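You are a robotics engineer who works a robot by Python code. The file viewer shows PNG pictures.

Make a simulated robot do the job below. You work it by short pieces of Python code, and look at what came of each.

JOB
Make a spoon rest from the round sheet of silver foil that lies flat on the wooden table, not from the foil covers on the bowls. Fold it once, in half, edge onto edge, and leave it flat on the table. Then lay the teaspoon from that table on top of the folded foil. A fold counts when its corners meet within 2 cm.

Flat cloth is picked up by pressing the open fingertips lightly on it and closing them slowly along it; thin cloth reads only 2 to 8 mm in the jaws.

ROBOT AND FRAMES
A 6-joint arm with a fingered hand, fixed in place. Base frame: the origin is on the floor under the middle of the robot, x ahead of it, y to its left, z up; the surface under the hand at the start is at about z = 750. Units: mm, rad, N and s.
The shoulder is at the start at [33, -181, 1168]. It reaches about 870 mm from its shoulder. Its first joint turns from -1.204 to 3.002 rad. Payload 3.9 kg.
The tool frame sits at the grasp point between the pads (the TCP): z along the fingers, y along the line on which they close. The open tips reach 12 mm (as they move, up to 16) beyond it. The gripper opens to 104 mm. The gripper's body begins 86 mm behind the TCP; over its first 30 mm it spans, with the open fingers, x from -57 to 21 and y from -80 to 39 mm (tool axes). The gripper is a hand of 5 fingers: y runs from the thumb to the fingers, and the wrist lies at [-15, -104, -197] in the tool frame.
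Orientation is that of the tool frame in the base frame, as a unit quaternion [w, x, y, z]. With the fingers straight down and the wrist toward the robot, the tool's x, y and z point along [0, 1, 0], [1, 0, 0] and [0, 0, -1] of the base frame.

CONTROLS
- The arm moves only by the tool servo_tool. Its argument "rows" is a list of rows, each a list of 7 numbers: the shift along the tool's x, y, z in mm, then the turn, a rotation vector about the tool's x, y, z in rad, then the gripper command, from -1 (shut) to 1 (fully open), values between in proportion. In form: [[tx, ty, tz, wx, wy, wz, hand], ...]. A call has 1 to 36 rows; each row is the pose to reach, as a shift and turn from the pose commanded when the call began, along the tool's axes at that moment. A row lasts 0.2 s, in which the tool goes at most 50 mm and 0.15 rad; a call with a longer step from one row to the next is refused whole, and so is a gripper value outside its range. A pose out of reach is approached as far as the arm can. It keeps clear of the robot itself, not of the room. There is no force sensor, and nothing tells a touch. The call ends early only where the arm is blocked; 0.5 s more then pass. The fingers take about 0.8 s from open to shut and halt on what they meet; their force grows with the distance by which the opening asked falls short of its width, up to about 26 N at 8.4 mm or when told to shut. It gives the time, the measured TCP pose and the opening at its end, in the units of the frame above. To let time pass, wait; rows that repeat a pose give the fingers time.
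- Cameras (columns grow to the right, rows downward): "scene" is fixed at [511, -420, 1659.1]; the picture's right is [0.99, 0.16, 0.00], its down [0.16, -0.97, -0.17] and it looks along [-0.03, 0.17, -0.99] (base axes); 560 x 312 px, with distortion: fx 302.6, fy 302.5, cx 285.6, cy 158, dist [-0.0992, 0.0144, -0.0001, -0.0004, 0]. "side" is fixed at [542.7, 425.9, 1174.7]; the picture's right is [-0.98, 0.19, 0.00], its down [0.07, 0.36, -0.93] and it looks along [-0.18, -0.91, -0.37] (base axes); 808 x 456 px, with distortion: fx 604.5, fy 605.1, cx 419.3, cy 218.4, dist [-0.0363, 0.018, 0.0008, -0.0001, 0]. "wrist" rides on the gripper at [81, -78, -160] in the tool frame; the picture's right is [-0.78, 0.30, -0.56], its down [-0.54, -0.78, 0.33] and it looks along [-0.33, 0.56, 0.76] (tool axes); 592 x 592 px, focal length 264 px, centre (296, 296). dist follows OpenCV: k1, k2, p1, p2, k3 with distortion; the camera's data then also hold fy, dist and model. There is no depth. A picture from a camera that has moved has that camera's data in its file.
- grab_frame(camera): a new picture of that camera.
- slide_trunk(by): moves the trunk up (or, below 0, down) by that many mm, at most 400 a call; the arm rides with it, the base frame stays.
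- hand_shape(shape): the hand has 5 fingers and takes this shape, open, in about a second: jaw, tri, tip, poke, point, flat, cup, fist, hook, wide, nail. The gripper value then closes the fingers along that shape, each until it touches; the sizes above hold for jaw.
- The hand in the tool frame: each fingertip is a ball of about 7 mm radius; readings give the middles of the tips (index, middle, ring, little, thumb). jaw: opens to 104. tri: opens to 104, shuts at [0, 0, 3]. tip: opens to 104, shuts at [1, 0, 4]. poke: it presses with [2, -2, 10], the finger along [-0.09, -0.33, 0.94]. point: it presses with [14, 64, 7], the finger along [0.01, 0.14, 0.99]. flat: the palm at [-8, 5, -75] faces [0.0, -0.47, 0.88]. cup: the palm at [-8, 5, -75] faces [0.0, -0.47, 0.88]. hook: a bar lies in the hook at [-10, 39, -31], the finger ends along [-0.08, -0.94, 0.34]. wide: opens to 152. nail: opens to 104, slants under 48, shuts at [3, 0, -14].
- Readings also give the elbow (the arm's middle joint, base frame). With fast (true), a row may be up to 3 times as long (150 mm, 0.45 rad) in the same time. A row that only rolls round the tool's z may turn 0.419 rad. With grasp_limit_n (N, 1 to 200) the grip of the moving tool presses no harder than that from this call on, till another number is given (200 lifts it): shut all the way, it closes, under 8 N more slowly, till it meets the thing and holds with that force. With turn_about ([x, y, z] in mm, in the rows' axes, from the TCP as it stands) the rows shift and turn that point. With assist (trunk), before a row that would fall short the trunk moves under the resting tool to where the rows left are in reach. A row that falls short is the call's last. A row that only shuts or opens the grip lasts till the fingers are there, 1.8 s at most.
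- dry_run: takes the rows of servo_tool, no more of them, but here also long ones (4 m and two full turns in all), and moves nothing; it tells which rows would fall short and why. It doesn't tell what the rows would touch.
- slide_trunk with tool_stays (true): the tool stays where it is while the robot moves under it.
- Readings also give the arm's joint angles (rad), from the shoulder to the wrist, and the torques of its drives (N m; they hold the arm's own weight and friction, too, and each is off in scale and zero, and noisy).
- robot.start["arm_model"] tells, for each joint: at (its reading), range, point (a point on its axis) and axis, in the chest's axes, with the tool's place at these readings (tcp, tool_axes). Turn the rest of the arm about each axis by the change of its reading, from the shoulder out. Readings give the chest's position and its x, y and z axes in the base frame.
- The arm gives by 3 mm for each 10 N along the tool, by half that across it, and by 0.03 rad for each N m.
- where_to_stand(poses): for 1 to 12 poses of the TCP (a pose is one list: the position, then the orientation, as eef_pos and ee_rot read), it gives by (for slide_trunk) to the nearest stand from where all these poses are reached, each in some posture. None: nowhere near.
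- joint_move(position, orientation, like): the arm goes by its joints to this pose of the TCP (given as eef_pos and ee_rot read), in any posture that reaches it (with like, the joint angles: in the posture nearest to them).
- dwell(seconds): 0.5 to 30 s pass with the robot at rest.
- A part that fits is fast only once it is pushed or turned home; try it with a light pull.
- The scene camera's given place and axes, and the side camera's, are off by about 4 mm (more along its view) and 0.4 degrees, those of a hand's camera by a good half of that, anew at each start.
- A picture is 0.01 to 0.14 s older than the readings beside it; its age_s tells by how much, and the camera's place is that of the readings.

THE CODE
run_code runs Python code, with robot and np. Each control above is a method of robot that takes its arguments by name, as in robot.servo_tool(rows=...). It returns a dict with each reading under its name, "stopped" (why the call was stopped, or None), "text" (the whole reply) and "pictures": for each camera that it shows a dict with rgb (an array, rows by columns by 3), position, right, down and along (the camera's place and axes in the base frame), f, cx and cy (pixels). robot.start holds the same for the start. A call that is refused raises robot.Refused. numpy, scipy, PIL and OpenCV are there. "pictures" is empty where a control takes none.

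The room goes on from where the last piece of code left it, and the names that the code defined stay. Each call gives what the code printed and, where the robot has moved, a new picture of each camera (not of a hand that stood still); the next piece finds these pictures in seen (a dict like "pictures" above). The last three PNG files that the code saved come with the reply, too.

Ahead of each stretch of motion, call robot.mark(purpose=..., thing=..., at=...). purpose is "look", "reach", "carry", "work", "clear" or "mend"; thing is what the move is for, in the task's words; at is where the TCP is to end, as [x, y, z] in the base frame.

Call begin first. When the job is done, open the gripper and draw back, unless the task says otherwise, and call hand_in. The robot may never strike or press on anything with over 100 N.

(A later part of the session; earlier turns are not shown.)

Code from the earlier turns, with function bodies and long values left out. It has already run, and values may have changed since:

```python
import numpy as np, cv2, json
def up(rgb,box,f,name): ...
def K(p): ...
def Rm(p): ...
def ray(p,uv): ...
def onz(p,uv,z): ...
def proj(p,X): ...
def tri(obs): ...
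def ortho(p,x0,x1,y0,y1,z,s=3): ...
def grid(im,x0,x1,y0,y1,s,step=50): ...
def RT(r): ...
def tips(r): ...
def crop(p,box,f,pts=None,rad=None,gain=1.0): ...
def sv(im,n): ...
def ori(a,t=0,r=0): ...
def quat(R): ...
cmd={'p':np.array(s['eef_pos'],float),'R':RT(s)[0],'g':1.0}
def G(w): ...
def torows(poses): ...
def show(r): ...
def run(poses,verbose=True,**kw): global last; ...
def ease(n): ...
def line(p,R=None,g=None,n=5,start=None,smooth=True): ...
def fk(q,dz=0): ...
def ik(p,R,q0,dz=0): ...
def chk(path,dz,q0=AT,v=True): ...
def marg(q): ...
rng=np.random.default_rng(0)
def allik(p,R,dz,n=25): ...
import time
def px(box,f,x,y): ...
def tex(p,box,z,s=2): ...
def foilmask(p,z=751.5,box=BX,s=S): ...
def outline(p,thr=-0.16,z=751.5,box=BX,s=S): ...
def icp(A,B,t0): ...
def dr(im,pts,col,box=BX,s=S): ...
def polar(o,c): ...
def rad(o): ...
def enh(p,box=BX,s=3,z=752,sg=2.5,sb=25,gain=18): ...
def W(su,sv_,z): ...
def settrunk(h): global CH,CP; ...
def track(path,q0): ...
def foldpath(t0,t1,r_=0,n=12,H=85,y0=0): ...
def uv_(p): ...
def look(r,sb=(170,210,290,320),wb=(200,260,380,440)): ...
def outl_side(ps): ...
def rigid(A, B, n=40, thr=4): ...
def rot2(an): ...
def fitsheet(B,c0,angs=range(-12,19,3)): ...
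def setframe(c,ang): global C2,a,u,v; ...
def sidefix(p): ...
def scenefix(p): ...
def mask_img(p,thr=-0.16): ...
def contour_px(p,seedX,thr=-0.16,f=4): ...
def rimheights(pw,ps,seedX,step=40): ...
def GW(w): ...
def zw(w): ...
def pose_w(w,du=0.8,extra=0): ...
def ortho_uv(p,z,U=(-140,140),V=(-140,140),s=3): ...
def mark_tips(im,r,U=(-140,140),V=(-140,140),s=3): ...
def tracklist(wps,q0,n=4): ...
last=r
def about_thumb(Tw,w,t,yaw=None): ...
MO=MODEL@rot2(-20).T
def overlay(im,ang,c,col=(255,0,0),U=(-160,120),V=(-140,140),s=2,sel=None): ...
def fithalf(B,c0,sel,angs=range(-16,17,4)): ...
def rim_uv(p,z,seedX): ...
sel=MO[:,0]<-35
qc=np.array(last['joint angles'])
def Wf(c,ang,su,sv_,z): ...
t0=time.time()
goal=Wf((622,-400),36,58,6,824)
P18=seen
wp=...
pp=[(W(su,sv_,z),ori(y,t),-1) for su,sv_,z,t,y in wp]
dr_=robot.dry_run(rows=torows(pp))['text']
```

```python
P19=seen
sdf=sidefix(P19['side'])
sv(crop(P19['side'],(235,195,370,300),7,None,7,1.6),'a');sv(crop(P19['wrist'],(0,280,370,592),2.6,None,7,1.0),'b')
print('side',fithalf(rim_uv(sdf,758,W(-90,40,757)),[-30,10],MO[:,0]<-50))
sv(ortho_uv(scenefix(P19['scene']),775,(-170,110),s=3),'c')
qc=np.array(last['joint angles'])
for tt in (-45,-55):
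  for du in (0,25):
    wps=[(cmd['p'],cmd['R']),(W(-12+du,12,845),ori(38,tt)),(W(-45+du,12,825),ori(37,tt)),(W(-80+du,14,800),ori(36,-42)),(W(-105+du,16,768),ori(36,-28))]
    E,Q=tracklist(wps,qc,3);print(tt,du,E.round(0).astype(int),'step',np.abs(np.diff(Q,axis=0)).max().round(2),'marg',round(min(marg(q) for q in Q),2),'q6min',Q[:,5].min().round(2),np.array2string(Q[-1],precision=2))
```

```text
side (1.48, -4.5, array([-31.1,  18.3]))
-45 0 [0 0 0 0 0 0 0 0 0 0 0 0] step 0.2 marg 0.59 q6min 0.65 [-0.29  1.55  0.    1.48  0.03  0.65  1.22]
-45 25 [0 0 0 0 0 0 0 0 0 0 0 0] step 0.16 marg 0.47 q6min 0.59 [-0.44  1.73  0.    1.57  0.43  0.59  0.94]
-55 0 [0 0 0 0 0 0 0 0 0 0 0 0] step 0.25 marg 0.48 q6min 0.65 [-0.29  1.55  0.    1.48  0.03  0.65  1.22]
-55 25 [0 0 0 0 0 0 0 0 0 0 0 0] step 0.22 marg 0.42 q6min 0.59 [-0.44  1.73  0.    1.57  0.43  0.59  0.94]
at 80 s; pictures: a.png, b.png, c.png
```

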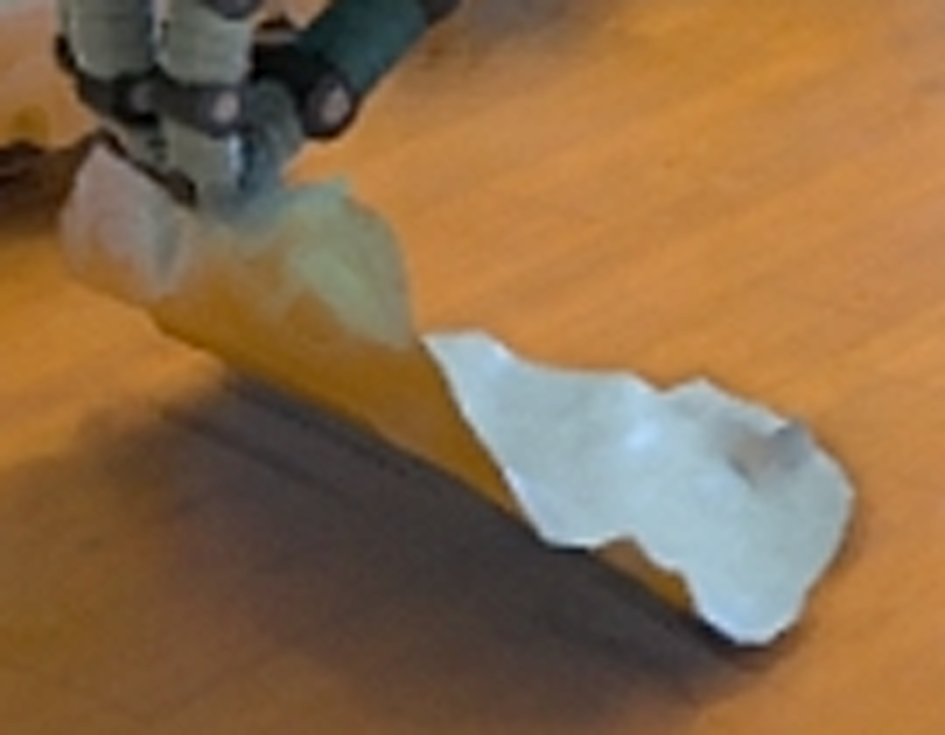

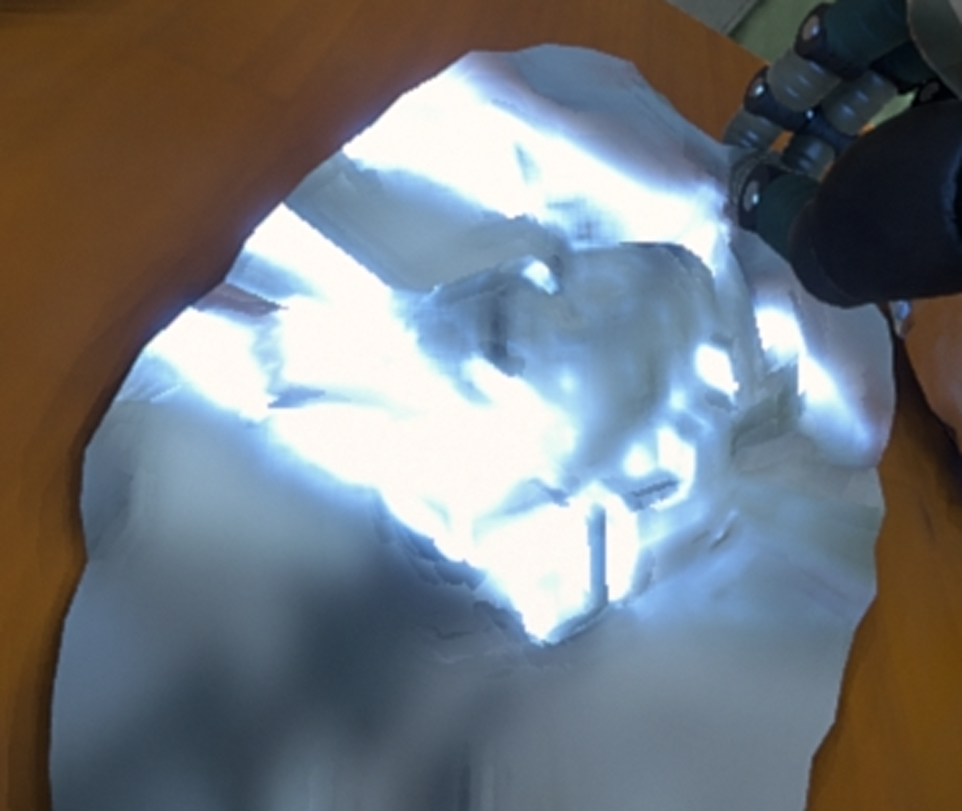

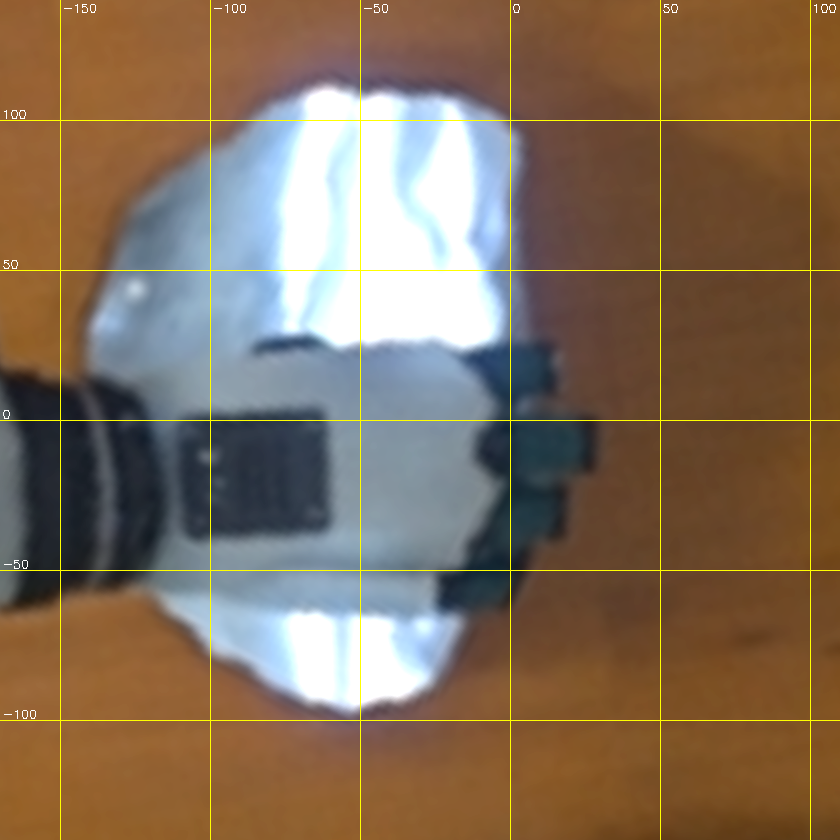

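```python
wp=[(-9,12,853,-39,39),(-4,12,853,-46,38.5),(0,12,852,-53,38),(0,12,849,-58,38),(-5,12,844,-61,38),(-12,13,838,-62,37.5),(-19,13,832,-62,37),(-23,14,828,-62,37)]
pp=[(W(su,sv_,z),ori(y,t),-1) for su,sv_,z,t,y in wp]
E,Q=track(pp,qc);print(E.round(0));print(fk(Q[-1])[2].round())
dr_=robot.dry_run(rows=torows(pp))['text'];print(dr_)
if dr_.startswith('every row') and fk(Q[-1])[2][:,2].min()>825:
    robot.mark(purpose='work',thing='fold the round foil in half',at=pp[-1][0].round(1).tolist())
    r=run(pp);print(uv_(tips(r)))
    time.sleep(0.5)
    ps,pw=look(r,(200,170,400,330),(0,230,450,592))
```

```text
[0. 0. 0. 0. 0. 0. 0. 0.]
[[  78. -110. 1020.]
 [  78. -180. 1020.]
 [ 237. -468. 1069.]
 [ 295. -496.  991.]
 [ 426. -548.  828.]
 [ 469. -516.  837.]]
every row is in reach
fingertips at the last pose, as now bent (base frame): [[596.0, -393.0, 834.0], [604.0, -408.0, 832.0], [611.0, -423.0, 830.0], [612.0, -441.0, 838.0], [593.0, -402.0, 825.0]]
t 81.8 stopped None pos [ 593.5 -403.2  829.1] err [-1.7 -1.   1.1] roterr(deg) [ 0.3  0.2 -0.1] w 2.9
 tips tool [[6.3, 7.7, 4.1], [-11.1, 5.3, 1.9], [-26.8, 1.6, -0.2], [-42.2, 3.9, -12.0], [0.2, -3.4, 1.6]]
 tips world [[595.5, -393.8, 834.0], [603.5, -409.6, 832.8], [610.0, -424.3, 830.4], [611.8, -442.3, 837.9], [593.2, -403.1, 825.3]]
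 q [-0.778, 2.054, 0.0, 1.587, 1.393, 1.299, 0.309] tau [11.68, 6.32, -0.39, -4.84, 0.22, 0.88, -0.03]
[[-17.8  20.5 834. ]
 [-20.6   3.1 832.8]
 [-24.  -12.6 830.4]
 [-33.1 -28.2 837.9]
 [-25.1  14.4 825.3]]
at 82 s; pictures: scene, wrist, side, a.png, b.png
```

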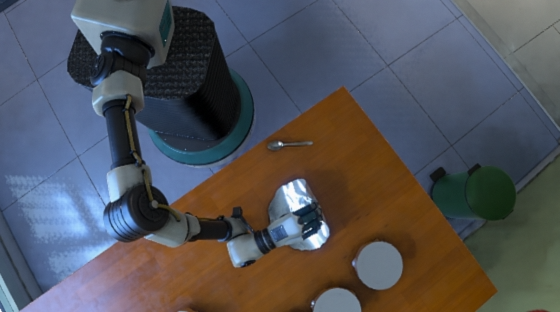

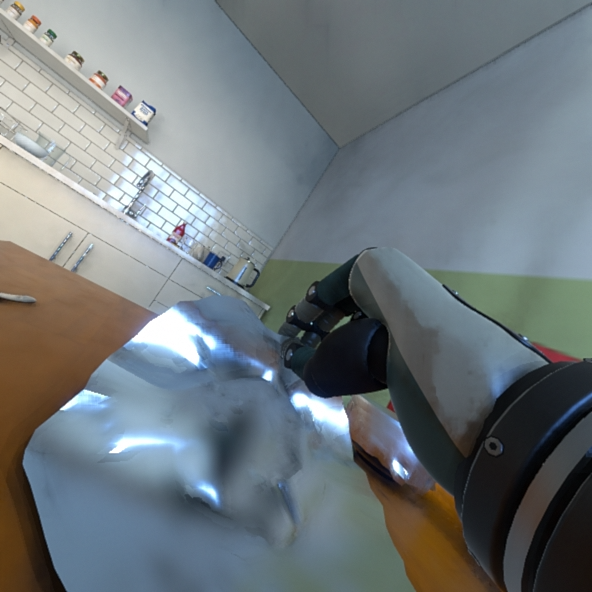

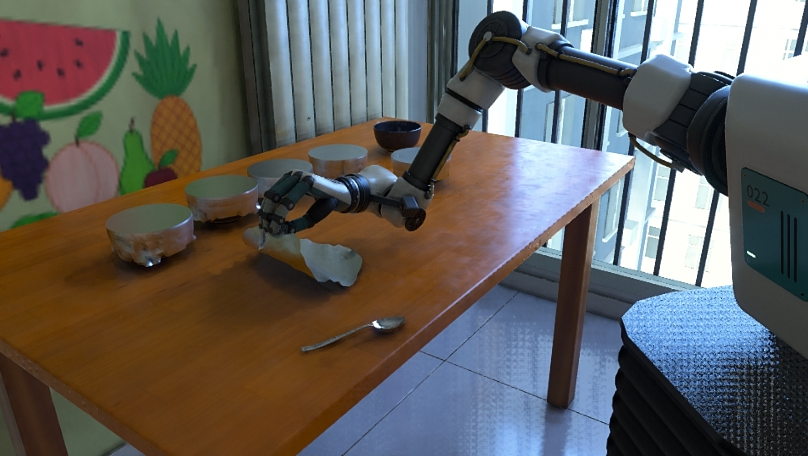

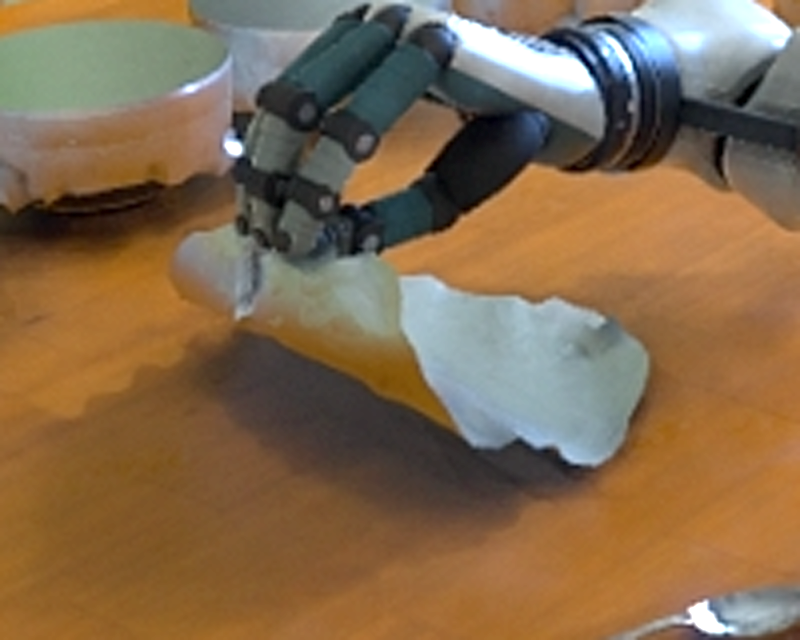

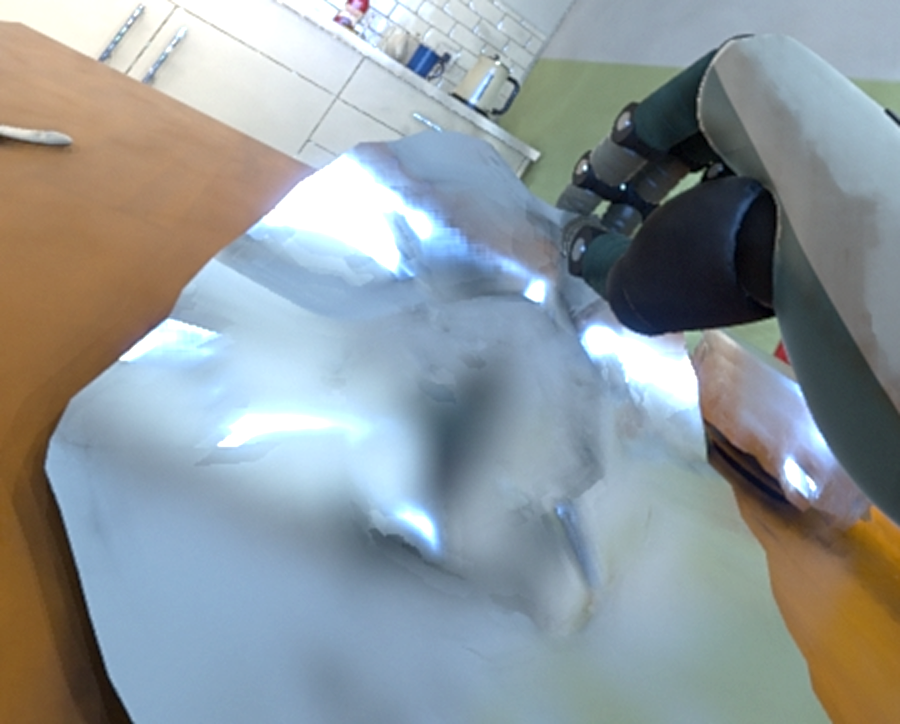

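```python
P20=seen
sdf=sidefix(P20['side'])
sv(crop(P20['side'],(235,205,375,305),7,None,7,1.6),'a')
print('side',fithalf(rim_uv(sdf,758,W(-100,40,757)),[-45,10],MO[:,0]<-50))
sv(ortho_uv(scenefix(P20['scene']),775,(-190,90),s=3),'c')
rh=rimheights(P20['wrist'],sdf,W(-70,60,756),25)
print(uv_(rh).round(0).astype(int).tolist())
sv(crop(P20['wrist'],(0,280,420,592),2.3,None,7,1.0),'b')
```

```text
side (1.73, 0.3, array([-49.9,  11.6]))
[[9, 124, 780], [7, 120, 778], [4, 117, 775], [1, 114, 772], [-2, 111, 770], [-6, 112, 767], [-125, -10, 766], [-123, -15, 766], [-122, -19, 766], [-122, -23, 766], [-121, -27, 766], [-120, -31, 766], [-94, -75, 744], [-109, -58, 770], [-105, -53, 774], [-104, -51, 775], [-62, -106, 752], [-60, -105, 754], [-100, -47, 780], [-98, -46, 782], [-97, -45, 784], [-97, -43, 786], [-96, -39, 788], [-92, -39, 788], [-92, -35, 790], [-94, -30, 793], [-40, -86, 776], [-97, -20, 798], [-91, -21, 798], [-36, -80, 780], [-38, -85, 779], [-39, -91, 778], [-40, -97, 777], [-43, -101, 776]]
at 82 s; pictures: a.png, c.png, b.png
```

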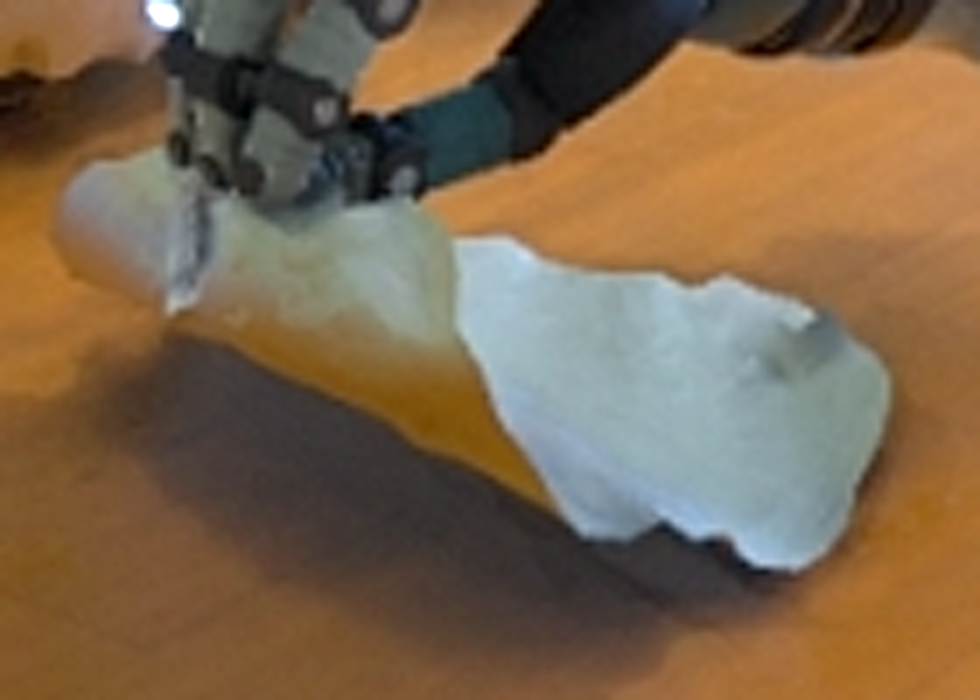

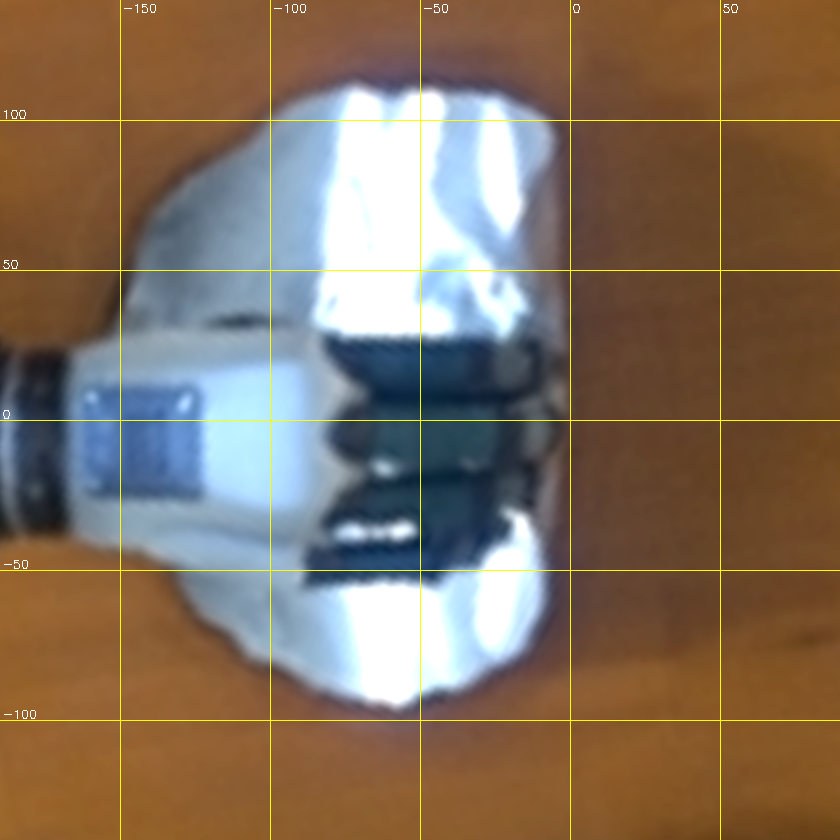

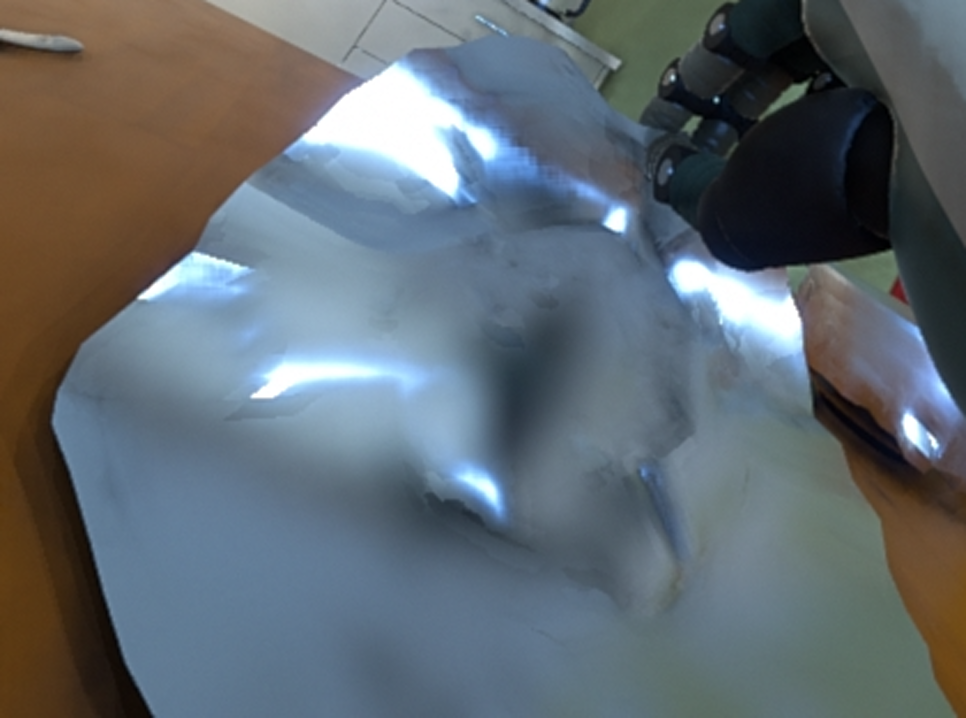

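```python
from scipy.optimize import minimize
NL=20;LT=203.;ds=LT/NL
sN=99-np.arange(NL+1)*ds          # material coordinate of nodes, from the pinch to the front rim
wN=np.sqrt(np.clip(1-(sN/106)**2,0.03,1));mN=wN/wN.sum()
class Chain:
    def __init__(S,My,ky,mu,w0=0.3,off=0.):
        S.mu=mu;S.off=off
        S.w=np.minimum(wN[:NL],w0+np.arange(NL)*ds/70.)
        S.My=My*S.w;S.ty=ky*ds;S.k=S.My/S.ty
        S.rest=np.zeros(NL);S.rest[0]=np.radians(45);S.rest[1]=np.radians(25)
        for s_,d_ in((35,6),(-35,8),(0,-8)): S.rest[np.abs(sN[:NL]-s_).argmin()]+=np.radians(d_)
        S.th=np.zeros(NL);S.th[0]=np.radians(35);S.x=None;S.N=mN.copy()
    def nodes(S,th,p): return p[0]-ds*np.r_[0,np.cumsum(np.cos(th))],p[1]-ds*np.r_[0,np.cumsum(np.sin(th))]
    def step(S,pu,pz,t):
        tab=np.radians(90-t+S.off);p=(pu,pz-751.);KC=1.5
        if S.x is None: S.x=S.nodes(S.th,p)[0]
        for it in range(2):
            def f(th):
                x,z=S.nodes(th,p);b=np.r_[tab,th[:-1]]-th-S.rest;ab=np.abs(b)
                E=np.where(ab<S.ty,.5*S.k*b*b,S.My*(ab-.5*S.ty)).sum();M=S.k*np.clip(b,-S.ty,S.ty)
                pen=np.minimum(z,0);dx=x-S.x;rt=np.sqrt(dx*dx+.01)
                E+=(mN*z).sum()+.5*KC*(pen**2).sum()+S.mu*(S.N*rt).sum()
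                gz=np.cumsum((mN+KC*pen)[::-1])[::-1][1:];gx=np.cumsum((S.mu*S.N*dx/rt)[::-1])[::-1][1:]
                return E,-M+np.r_[M[1:],0]+ds*(np.sin(th)*gx-np.cos(th)*gz)
            th=minimize(f,S.th,jac=True,method='BFGS',options={'maxiter':80,'gtol':1e-2}).x
            x,z=S.nodes(th,p);S.N=.5*S.N+.5*KC*np.maximum(-z,0)
        b=np.r_[tab,th[:-1]]-th-S.rest;S.rest+=b-np.clip(b,-S.ty,S.ty);S.th=th;S.x=x;S.z=z;S.last=(pu,pz,t)
    def go(S,wps,st=4.):
        for w_ in wps:
            l=np.array(getattr(S,'last',w_),float);w_=np.array(w_,float);n=max(1,int(np.ceil(max(np.hypot(*(w_-l)[:2])/st,abs(w_[2]-l[2])/(st*.7)))))
            for k in range(1,n+1): S.step(*(l+(w_-l)*k/n))
        return S
    def obs(S):
        i=np.abs(sN+60).argmin();return S.x[i]-sN[i],S.x.max(),np.interp(0,-sN,S.z)
HIST=[[(-16,760,3),(-17.5,770,3),(-23.5,791,1),(-37,813,0)],[(57,824,0)],[(42,842,-11),(15,853,-23),(-11,853,-33)],[(0,852,-53),(-5,844,-61),(-24,829,-62)]]
def replay(par,st=6.):
    c=Chain(*par);o=[]
    for h in HIST: c.go(h,st);o.append(c.obs())
    return c,o
t0=time.time()
for par in [(25,1/120,.4),(35,1/120,.4),(25,1/60,.4),(35,1/60,.3)]:
    c,o=replay(par);print(par,np.array(o).round(0).tolist(),round(time.time()-t0,1))
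print('seen: centre -102,1,-31,-50 ; bulge -,-,-1,-8; mid height ~8,~15,~28,~14')
```

```text
(25, 0.008333333333333333, 0.4) [[-117.0, -37.0, 10.0], [-20.0, 57.0, 17.0], [-58.0, -11.0, 23.0], [-80.0, -23.0, 7.0]] 1.7
(35, 0.008333333333333333, 0.4) [[-119.0, -37.0, 13.0], [-22.0, 57.0, 20.0], [-63.0, -11.0, 26.0], [-89.0, -24.0, 13.0]] 3.3
(25, 0.016666666666666666, 0.4) [[-114.0, -37.0, 7.0], [-17.0, 57.0, 13.0], [-48.0, -10.0, 17.0], [-72.0, -20.0, 6.0]] 5.1
(35, 0.016666666666666666, 0.3) [[-117.0, -37.0, 10.0], [-19.0, 57.0, 16.0], [-59.0, -11.0, 22.0], [-80.0, -22.0, 9.0]] 7.5
seen: centre -102,1,-31,-50 ; bulge -,-,-1,-8; mid height ~8,~15,~28,~14
at 82 s; pictures: none, as the robot has not moved
```

```python
OBS=np.array([[-102,np.nan,8],[1,np.nan,15],[-31,-1,28],[-50,-8,14.]])
def cost(par):
    c,o=replay(par,8.);d=(np.array(o)-OBS)*[1,1,.5];return np.nansum(d*d),o
res=[];t0=time.time()
for i in range(70):
    par=(rng.uniform(8,40),1/rng.uniform(25,120),rng.uniform(.2,.8),rng.uniform(.25,.6),rng.uniform(-10,35))
    cst,o=cost(par);res.append((cst,par,o))
    if time.time()-t0>100: break
res.sort(key=lambda x:x[0])
for cst,par,o in res[:8]: print(round(cst),round(par[0]),round(1/par[1]),np.round(par[2:],2).tolist(),np.array(o).round(0).tolist())
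print(len(res),time.time()-t0)
```

```text
653 23 37 [0.38, 0.38, 21.29] [[-111.0, -37.0, 4.0], [-15.0, 57.0, 11.0], [-36.0, -8.0, 14.0], [-58.0, -17.0, 3.0]]
802 29 60 [0.55, 0.31, 34.83] [[-114.0, -37.0, 7.0], [-18.0, 57.0, 14.0], [-38.0, -8.0, 15.0], [-39.0, -9.0, 4.0]]
808 16 33 [0.23, 0.33, -6.25] [[-111.0, -37.0, 3.0], [-13.0, 57.0, 8.0], [-38.0, -9.0, 13.0], [-63.0, -20.0, 3.0]]
868 29 69 [0.54, 0.26, 0.8] [[-114.0, -37.0, 7.0], [-18.0, 57.0, 15.0], [-44.0, -9.0, 17.0], [-49.0, -15.0, 3.0]]
1001 13 57 [0.21, 0.58, 4.45] [[-111.0, -37.0, 4.0], [-13.0, 57.0, 9.0], [-43.0, -9.0, 15.0], [-68.0, -19.0, 5.0]]
1045 34 57 [0.6, 0.57, 1.32] [[-116.0, -37.0, 8.0], [-19.0, 57.0, 16.0], [-47.0, -10.0, 17.0], [-52.0, -15.0, 4.0]]
1110 40 29 [0.27, 0.42, 22.35] [[-112.0, -37.0, 5.0], [-14.0, 57.0, 11.0], [-46.0, -9.0, 17.0], [-68.0, -19.0, 6.0]]
1246 30 26 [0.28, 0.53, 4.95] [[-112.0, -37.0, 4.0], [-15.0, 57.0, 10.0], [-45.0, -10.0, 15.0], [-69.0, -20.0, 5.0]]
58 101.31954765319824
at 82 s; pictures: none, as the robot has not moved
```

```python
LT=193.;ds=LT/NL;sN=89-np.arange(NL+1)*ds;wN=np.sqrt(np.clip(1-(sN/106)**2,0.03,1));mN=wN/wN.sum()
res=[];t0=time.time()
for i in range(70):
    par=(rng.uniform(18,55),1/rng.uniform(35,140),rng.uniform(.25,.65),rng.uniform(.25,.6),rng.uniform(-10,35))
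    cst,o=cost(par);res.append((cst,par,o))
    if time.time()-t0>110: break
res.sort(key=lambda x:x[0])
for cst,par,o in res[:10]: print(round(cst),round(par[0]),round(1/par[1]),np.round(par[2:],2).tolist(),np.array(o).round(0).tolist())
def draw(cs,name,U=(-200,110),s=3):
    im=np.full((int(230*s),int((U[1]-U[0])*s),3),255,np.uint8)
    for x in range(U[0],U[1],50): cv2.line(im,(int((x-U[0])*s),0),(int((x-U[0])*s),im.shape[0]),(220,220,220));cv2.putText(im,str(x),(int((x-U[0])*s),12),0,.4,(0,0,0))
    for i,(x,z) in enumerate(cs):
        col=[(255,0,0),(0,150,0),(0,0,255),(200,120,0),(150,0,150),(0,150,150),(0,0,0)][i%7]
        pts=np.c_[(x-U[0])*s,(220-z)*s].astype(np.int32);cv2.polylines(im,[pts],False,col,2);cv2.circle(im,tuple(map(int,pts[np.abs(sN).argmin()])),5,col,-1)
    if name: sv(im,name)
    return im
base=[replay(p_,6.)[0] for _,p_,_ in res[:4]]
draw([(c.x,c.z) for c in base],'a');
```

```text
335 23 121 [0.52, 0.25, 24.28] [[-106.0, -37.0, 12.0], [-9.0, 57.0, 20.0], [-34.0, -9.0, 22.0], [-41.0, -14.0, 10.0]]
398 30 61 [0.56, 0.36, 31.16] [[-106.0, -37.0, 11.0], [-9.0, 57.0, 19.0], [-39.0, -10.0, 23.0], [-53.0, -19.0, 8.0]]
400 27 59 [0.5, 0.29, -0.41] [[-105.0, -37.0, 10.0], [-7.0, 57.0, 18.0], [-35.0, -9.0, 22.0], [-60.0, -20.0, 9.0]]
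513 18 67 [0.44, 0.38, 13.59] [[-103.0, -37.0, 9.0], [-6.0, 57.0, 16.0], [-31.0, -9.0, 21.0], [-32.0, -13.0, 2.0]]
588 20 140 [0.42, 0.49, 2.84] [[-107.0, -37.0, 13.0], [-10.0, 57.0, 21.0], [-40.0, -10.0, 24.0], [-37.0, -16.0, 7.0]]
602 22 75 [0.45, 0.48, 5.13] [[-106.0, -37.0, 11.0], [-8.0, 57.0, 19.0], [-42.0, -10.0, 25.0], [-37.0, -17.0, 2.0]]
614 30 75 [0.61, 0.48, 8.21] [[-107.0, -37.0, 13.0], [-10.0, 57.0, 21.0], [-44.0, -11.0, 26.0], [-42.0, -17.0, 6.0]]
742 27 112 [0.55, 0.43, -9.03] [[-108.0, -37.0, 14.0], [-11.0, 57.0, 22.0], [-47.0, -11.0, 28.0], [-51.0, -21.0, 3.0]]
748 34 71 [0.61, 0.28, 33.61] [[-106.0, -37.0, 11.0], [-9.0, 57.0, 20.0], [-41.0, -10.0, 25.0], [-66.0, -21.0, 10.0]]
754 23 55 [0.26, 0.49, 34.54] [[-106.0, -37.0, 10.0], [-7.0, 57.0, 17.0], [-44.0, -11.0, 25.0], [-66.0, -21.0, 10.0]]
at 82 s; pictures: a.png
```

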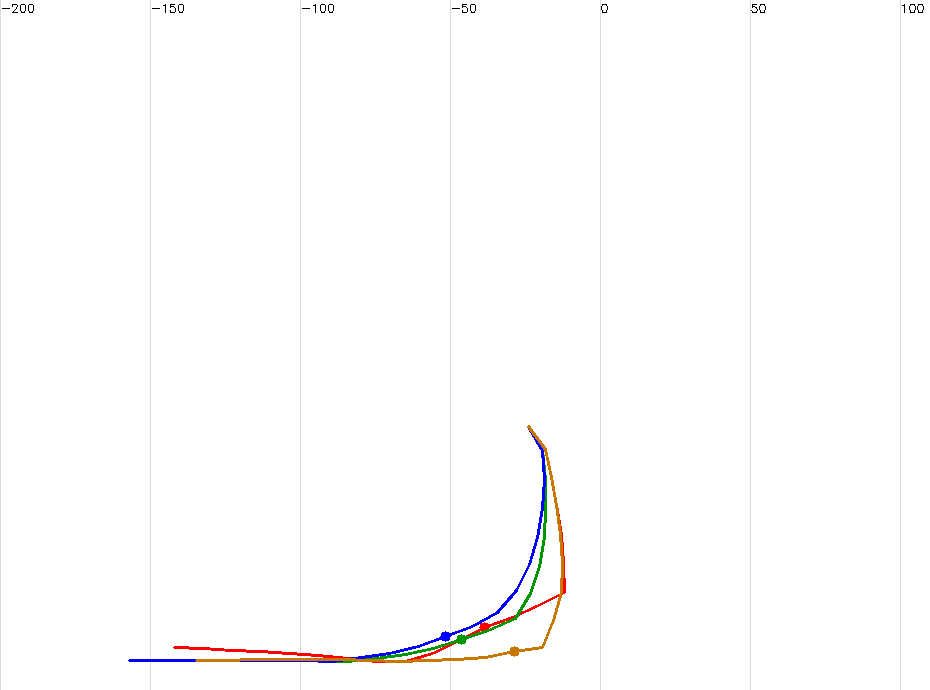

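```python
import copy
base=[replay(p_,6.)[0] for p_ in (res[0][1],res[1][1],res[2][1],(36,1/70,.4,.4,15))]
def trial(wps,models=base,st=6.):
    ims=[];out=[]
    for c0 in models:
        c=copy.deepcopy(c0);cs=[]
        for w_ in wps: c.go([w_],st);cs.append((c.x.copy(),c.z.copy()))
        ims.append(draw(cs,None,(-250,100),1.3));out.append((round(c.x[0]-c.x[-1]),round(c.x[-1]),round(sN[c.x.argmax()])))
    return np.hstack(ims),out
C_={'on':[(-60,825,-62),(-95,805,-55),(-120,775,-38)],
    'lift900':[(0,900,0),(-20,880,-30),(-55,850,-55),(-90,810,-55),(-110,775,-38)],
    'lift930':[(10,935,15),(-15,900,-15),(-45,860,-50),(-80,815,-55),(-100,775,-38)],
    'lift930steep':[(10,935,15),(-25,915,-10),(-45,870,-40),(-55,820,-55),(-65,775,-38)]}
rows_=[]
for k,wps in C_.items():
    im,o=trial(wps);print(k,'(gap, front rim, apex s)',o);rows_.append(im)
sv(np.vstack(rows_),'a')
```

```text
on (gap, front rim, apex s) [(25, -145, -8), (62, -182, 21), (62, -182, 21), (185, -305, 89)]
lift900 (gap, front rim, apex s) [(31, -141, 12), (34, -144, 12), (38, -148, 12), (185, -295, 89)]
lift930 (gap, front rim, apex s) [(38, -138, 12), (-48, -52, -36), (-51, -49, -27), (56, -156, 12)]
lift930steep (gap, front rim, apex s) [(63, -128, 21), (-19, -46, -17), (-23, -42, -17), (185, -250, 89)]
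at 82 s; pictures: a.png
```

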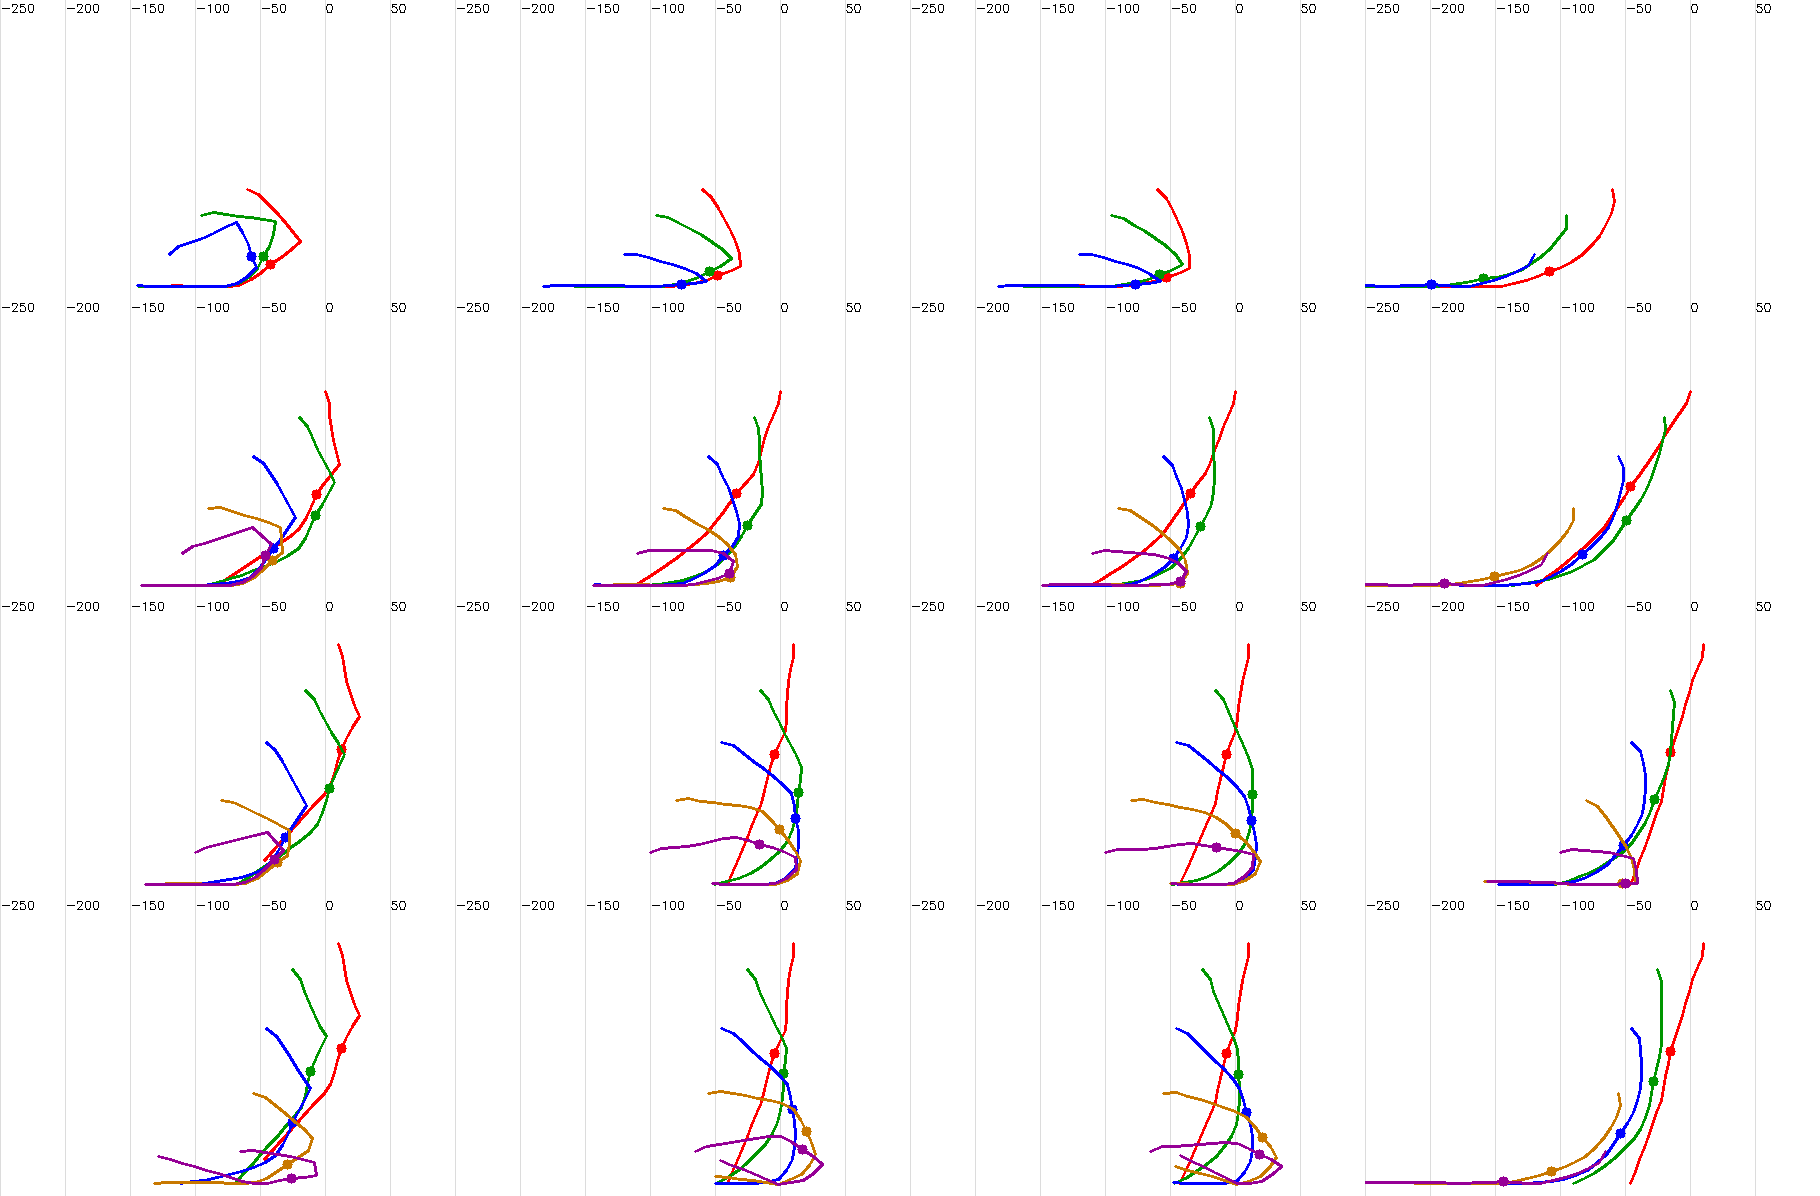

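```python
qc=np.array(last['joint angles'])
wp=[(-22,14,833,-58,37),(-20,14,843,-51,37.5),(-17,13,856,-43,38),(-14,13,870,-35,39),(-11,12,884,-27,40),(-9,12,897,-19,41),(-8,12,908,-11,42),(-8,12,917,-4,42),(-9,12,923,1,42),(-10,12,926,4,42)]
pp=[(W(su,sv_,z),ori(y,t),-1) for su,sv_,z,t,y in wp]
wp2=[(-30,12,910,-10,41),(-50,12,885,-28,40),(-70,13,855,-45,38),(-85,14,820,-55,36),(-95,14,790,-45,36),(-98,14,768,-30,36)]
pp2=[(W(su,sv_,z),ori(y,t),-1) for su,sv_,z,t,y in wp2]
E,Q=track(pp+pp2,qc);print(E.round(0),np.abs(np.diff(Q,axis=0)).max(1).round(2).tolist())
dr_=robot.dry_run(rows=torows(pp+pp2))['text'];print(dr_)
if dr_.startswith('every row'):
    robot.mark(purpose='work',thing='fold the round foil in half',at=pp[-1][0].round(1).tolist())
    r=run(pp);print(uv_(tips(r)))
    time.sleep(1)
    ps,pw=look(r,(200,120,400,320),(0,230,450,592))
```

```text
[0. 0. 0. 0. 0. 0. 0. 0. 0. 0. 0. 0. 0. 0. 0. 0.] [0.23, 0.23, 0.26, 0.26, 0.22, 0.17, 0.13, 0.08, 0.04, 0.23, 0.31, 0.35, 0.55, 0.25, 0.37]
every row is in reach
fingertips at the last pose, as now bent (base frame): [[537.0, -436.0, 769.0], [544.0, -452.0, 769.0], [550.0, -467.0, 770.0], [556.0, -482.0, 781.0], [531.0, -447.0, 766.0]]
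t 84.4 stopped None pos [ 605.5 -396.6  927.2] err [-1.4 -0.4  1.2] roterr(deg) [-0.   0.2 -0.2] w 2.8
 tips tool [[6.3, 7.7, 4.1], [-11.1, 5.3, 1.9], [-26.8, 1.6, -0.2], [-42.2, 3.9, -12.0], [0.5, -2.0, 0.1]]
 tips world [[606.8, -387.0, 922.6], [616.7, -401.4, 924.9], [624.6, -415.5, 927.2], [637.2, -424.9, 938.8], [603.7, -397.6, 927.2]]
 q [-0.393, 2.367, 0.0, 1.196, -0.045, 0.963, 1.848] tau [14.39, 8.54, -0.33, -8.39, 1.48, -0.15, -0.05]
[[ -4.6  19.5 922.6]
 [ -5.1   1.9 924.9]
 [ -7.  -14.1 927.2]
 [ -2.3 -29.1 938.8]
 [-13.4  12.7 927.2]]
at 85 s; pictures: scene, wrist, side, a.png, b.png
```

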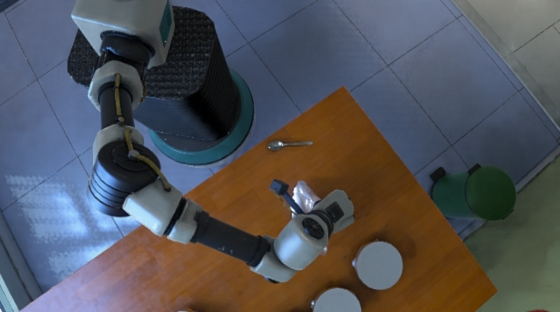

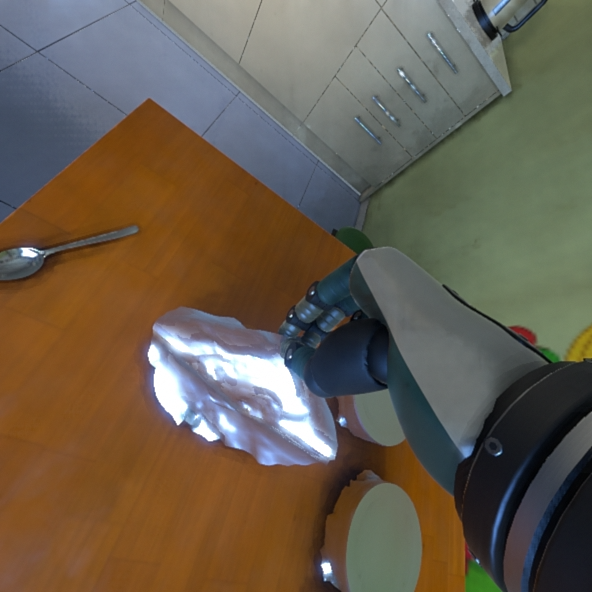

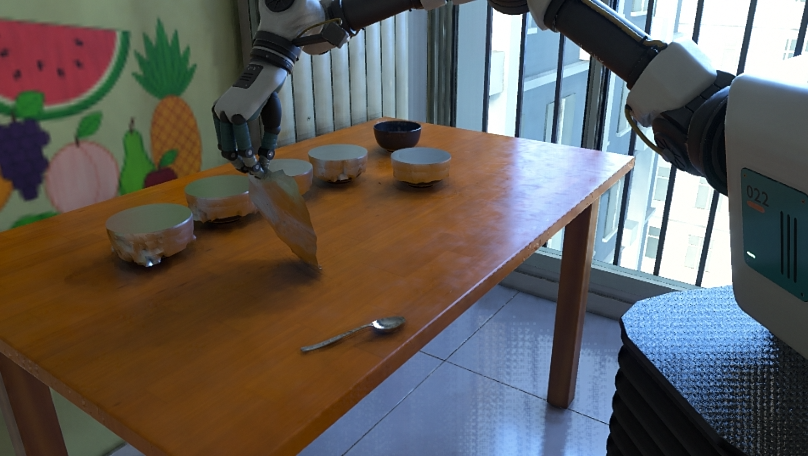

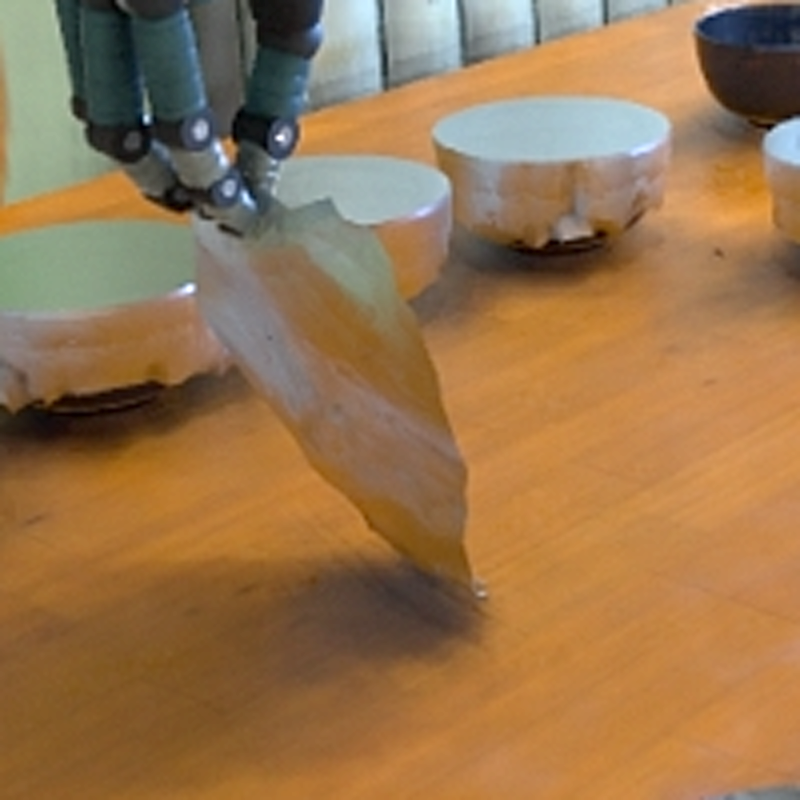

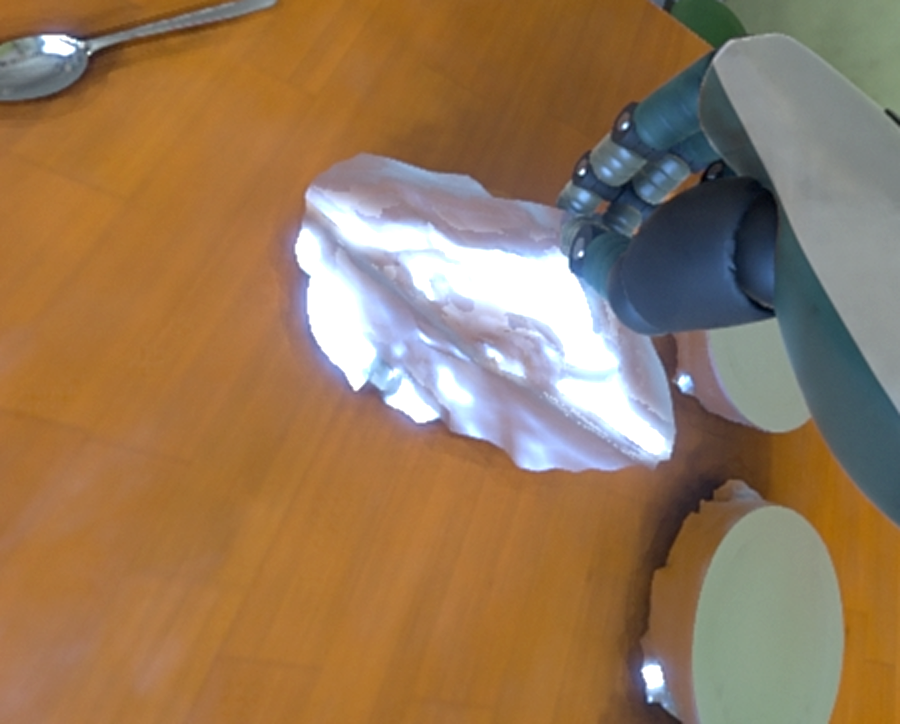

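```python
P21=seen
sdf=sidefix(P21['side'])
for q in [(178,423),(190,428),(200,437),(212,441),(225,446),(240,452),(265,464),(160,400)]:
    print(q,uv_(onz(P21['wrist'],q,752)))
print(uv_(tri([(sdf,(320,268.5)),(P21['wrist'],(179,424))])[0]),tri([(sdf,(320,268.5)),(P21['wrist'],(179,424))])[1])
for nm,s_,w_ in [('lip',(282.5,169.5),(236,317.5)),('c3',(301,196),(180,307)),('side',(316.5,237),(153,326))]:
    X,e=tri([(sdf,s_),(P21['wrist'],w_)]);print(nm,uv_(X),e)
ens=[copy.deepcopy(c) for c in base]
for c in ens: c.go([(-18,856,-43),(-10,908,-11),(-11,927,4)],6.)
print([(round(c.x[-1]),round(c.z[-1])) for c in ens])
C_={'a':[(-45,915,-8),(-70,885,-25),(-80,850,-45),(-85,815,-55),(-85,775,-38)],
    'b':[(-35,912,-5),(-55,880,-20),(-68,845,-40),(-75,810,-50),(-78,775,-38)],
    'c':[(-45,912,-20),(-65,880,-45),(-75,845,-58),(-80,810,-58),(-80,775,-38)]}
rows_=[]
for k,wps in C_.items():
    im,o=trial(wps,ens);print(k,'(gap, front rim, apex s)',o);rows_.append(im)
sv(np.vstack(rows_),'a');sv(crop(P21['wrist'],(135,295,355,480),4,None,7,1.0),'b')
```

```text
(178, 423) [[-87.5  15.6 752. ]]
(190, 428) [[-86.2   1.1 752. ]]
(200, 437) [[-89.1 -14.2 752. ]]
(212, 441) [[-86.9 -28.9 752. ]]
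(225, 446) [[-85.1 -45.8 752. ]]
(240, 452) [[-83.  -66.3 752. ]]
(265, 464) [[ -81.3 -103.7  752. ]]
(160, 400) [[-77.  46. 752.]]
[[-91.7  15.2 742.3]] [4.8, 4.8]
lip [[-18.6  56.8 930.2]] [2.0, 2.0]
c3 [[-24.   87.7 899.2]] [2.5, 2.5]
side [[-34.4  97.3 839.7]] [0.0, 0.0]
[(-68, 10), (-82, 0), (-83, 0), (-87, 0)]
a (gap, front rim, apex s) [(69, -154, 31), (-6, -79, -17), (-7, -78, -17), (185, -270, 89)]
b (gap, front rim, apex s) [(65, -143, 31), (5, -83, -8), (2, -80, -8), (185, -263, 89)]
c (gap, front rim, apex s) [(69, -149, 31), (0, -80, -8), (2, -82, -17), (185, -265, 89)]
at 85 s; pictures: a.png, b.png
```

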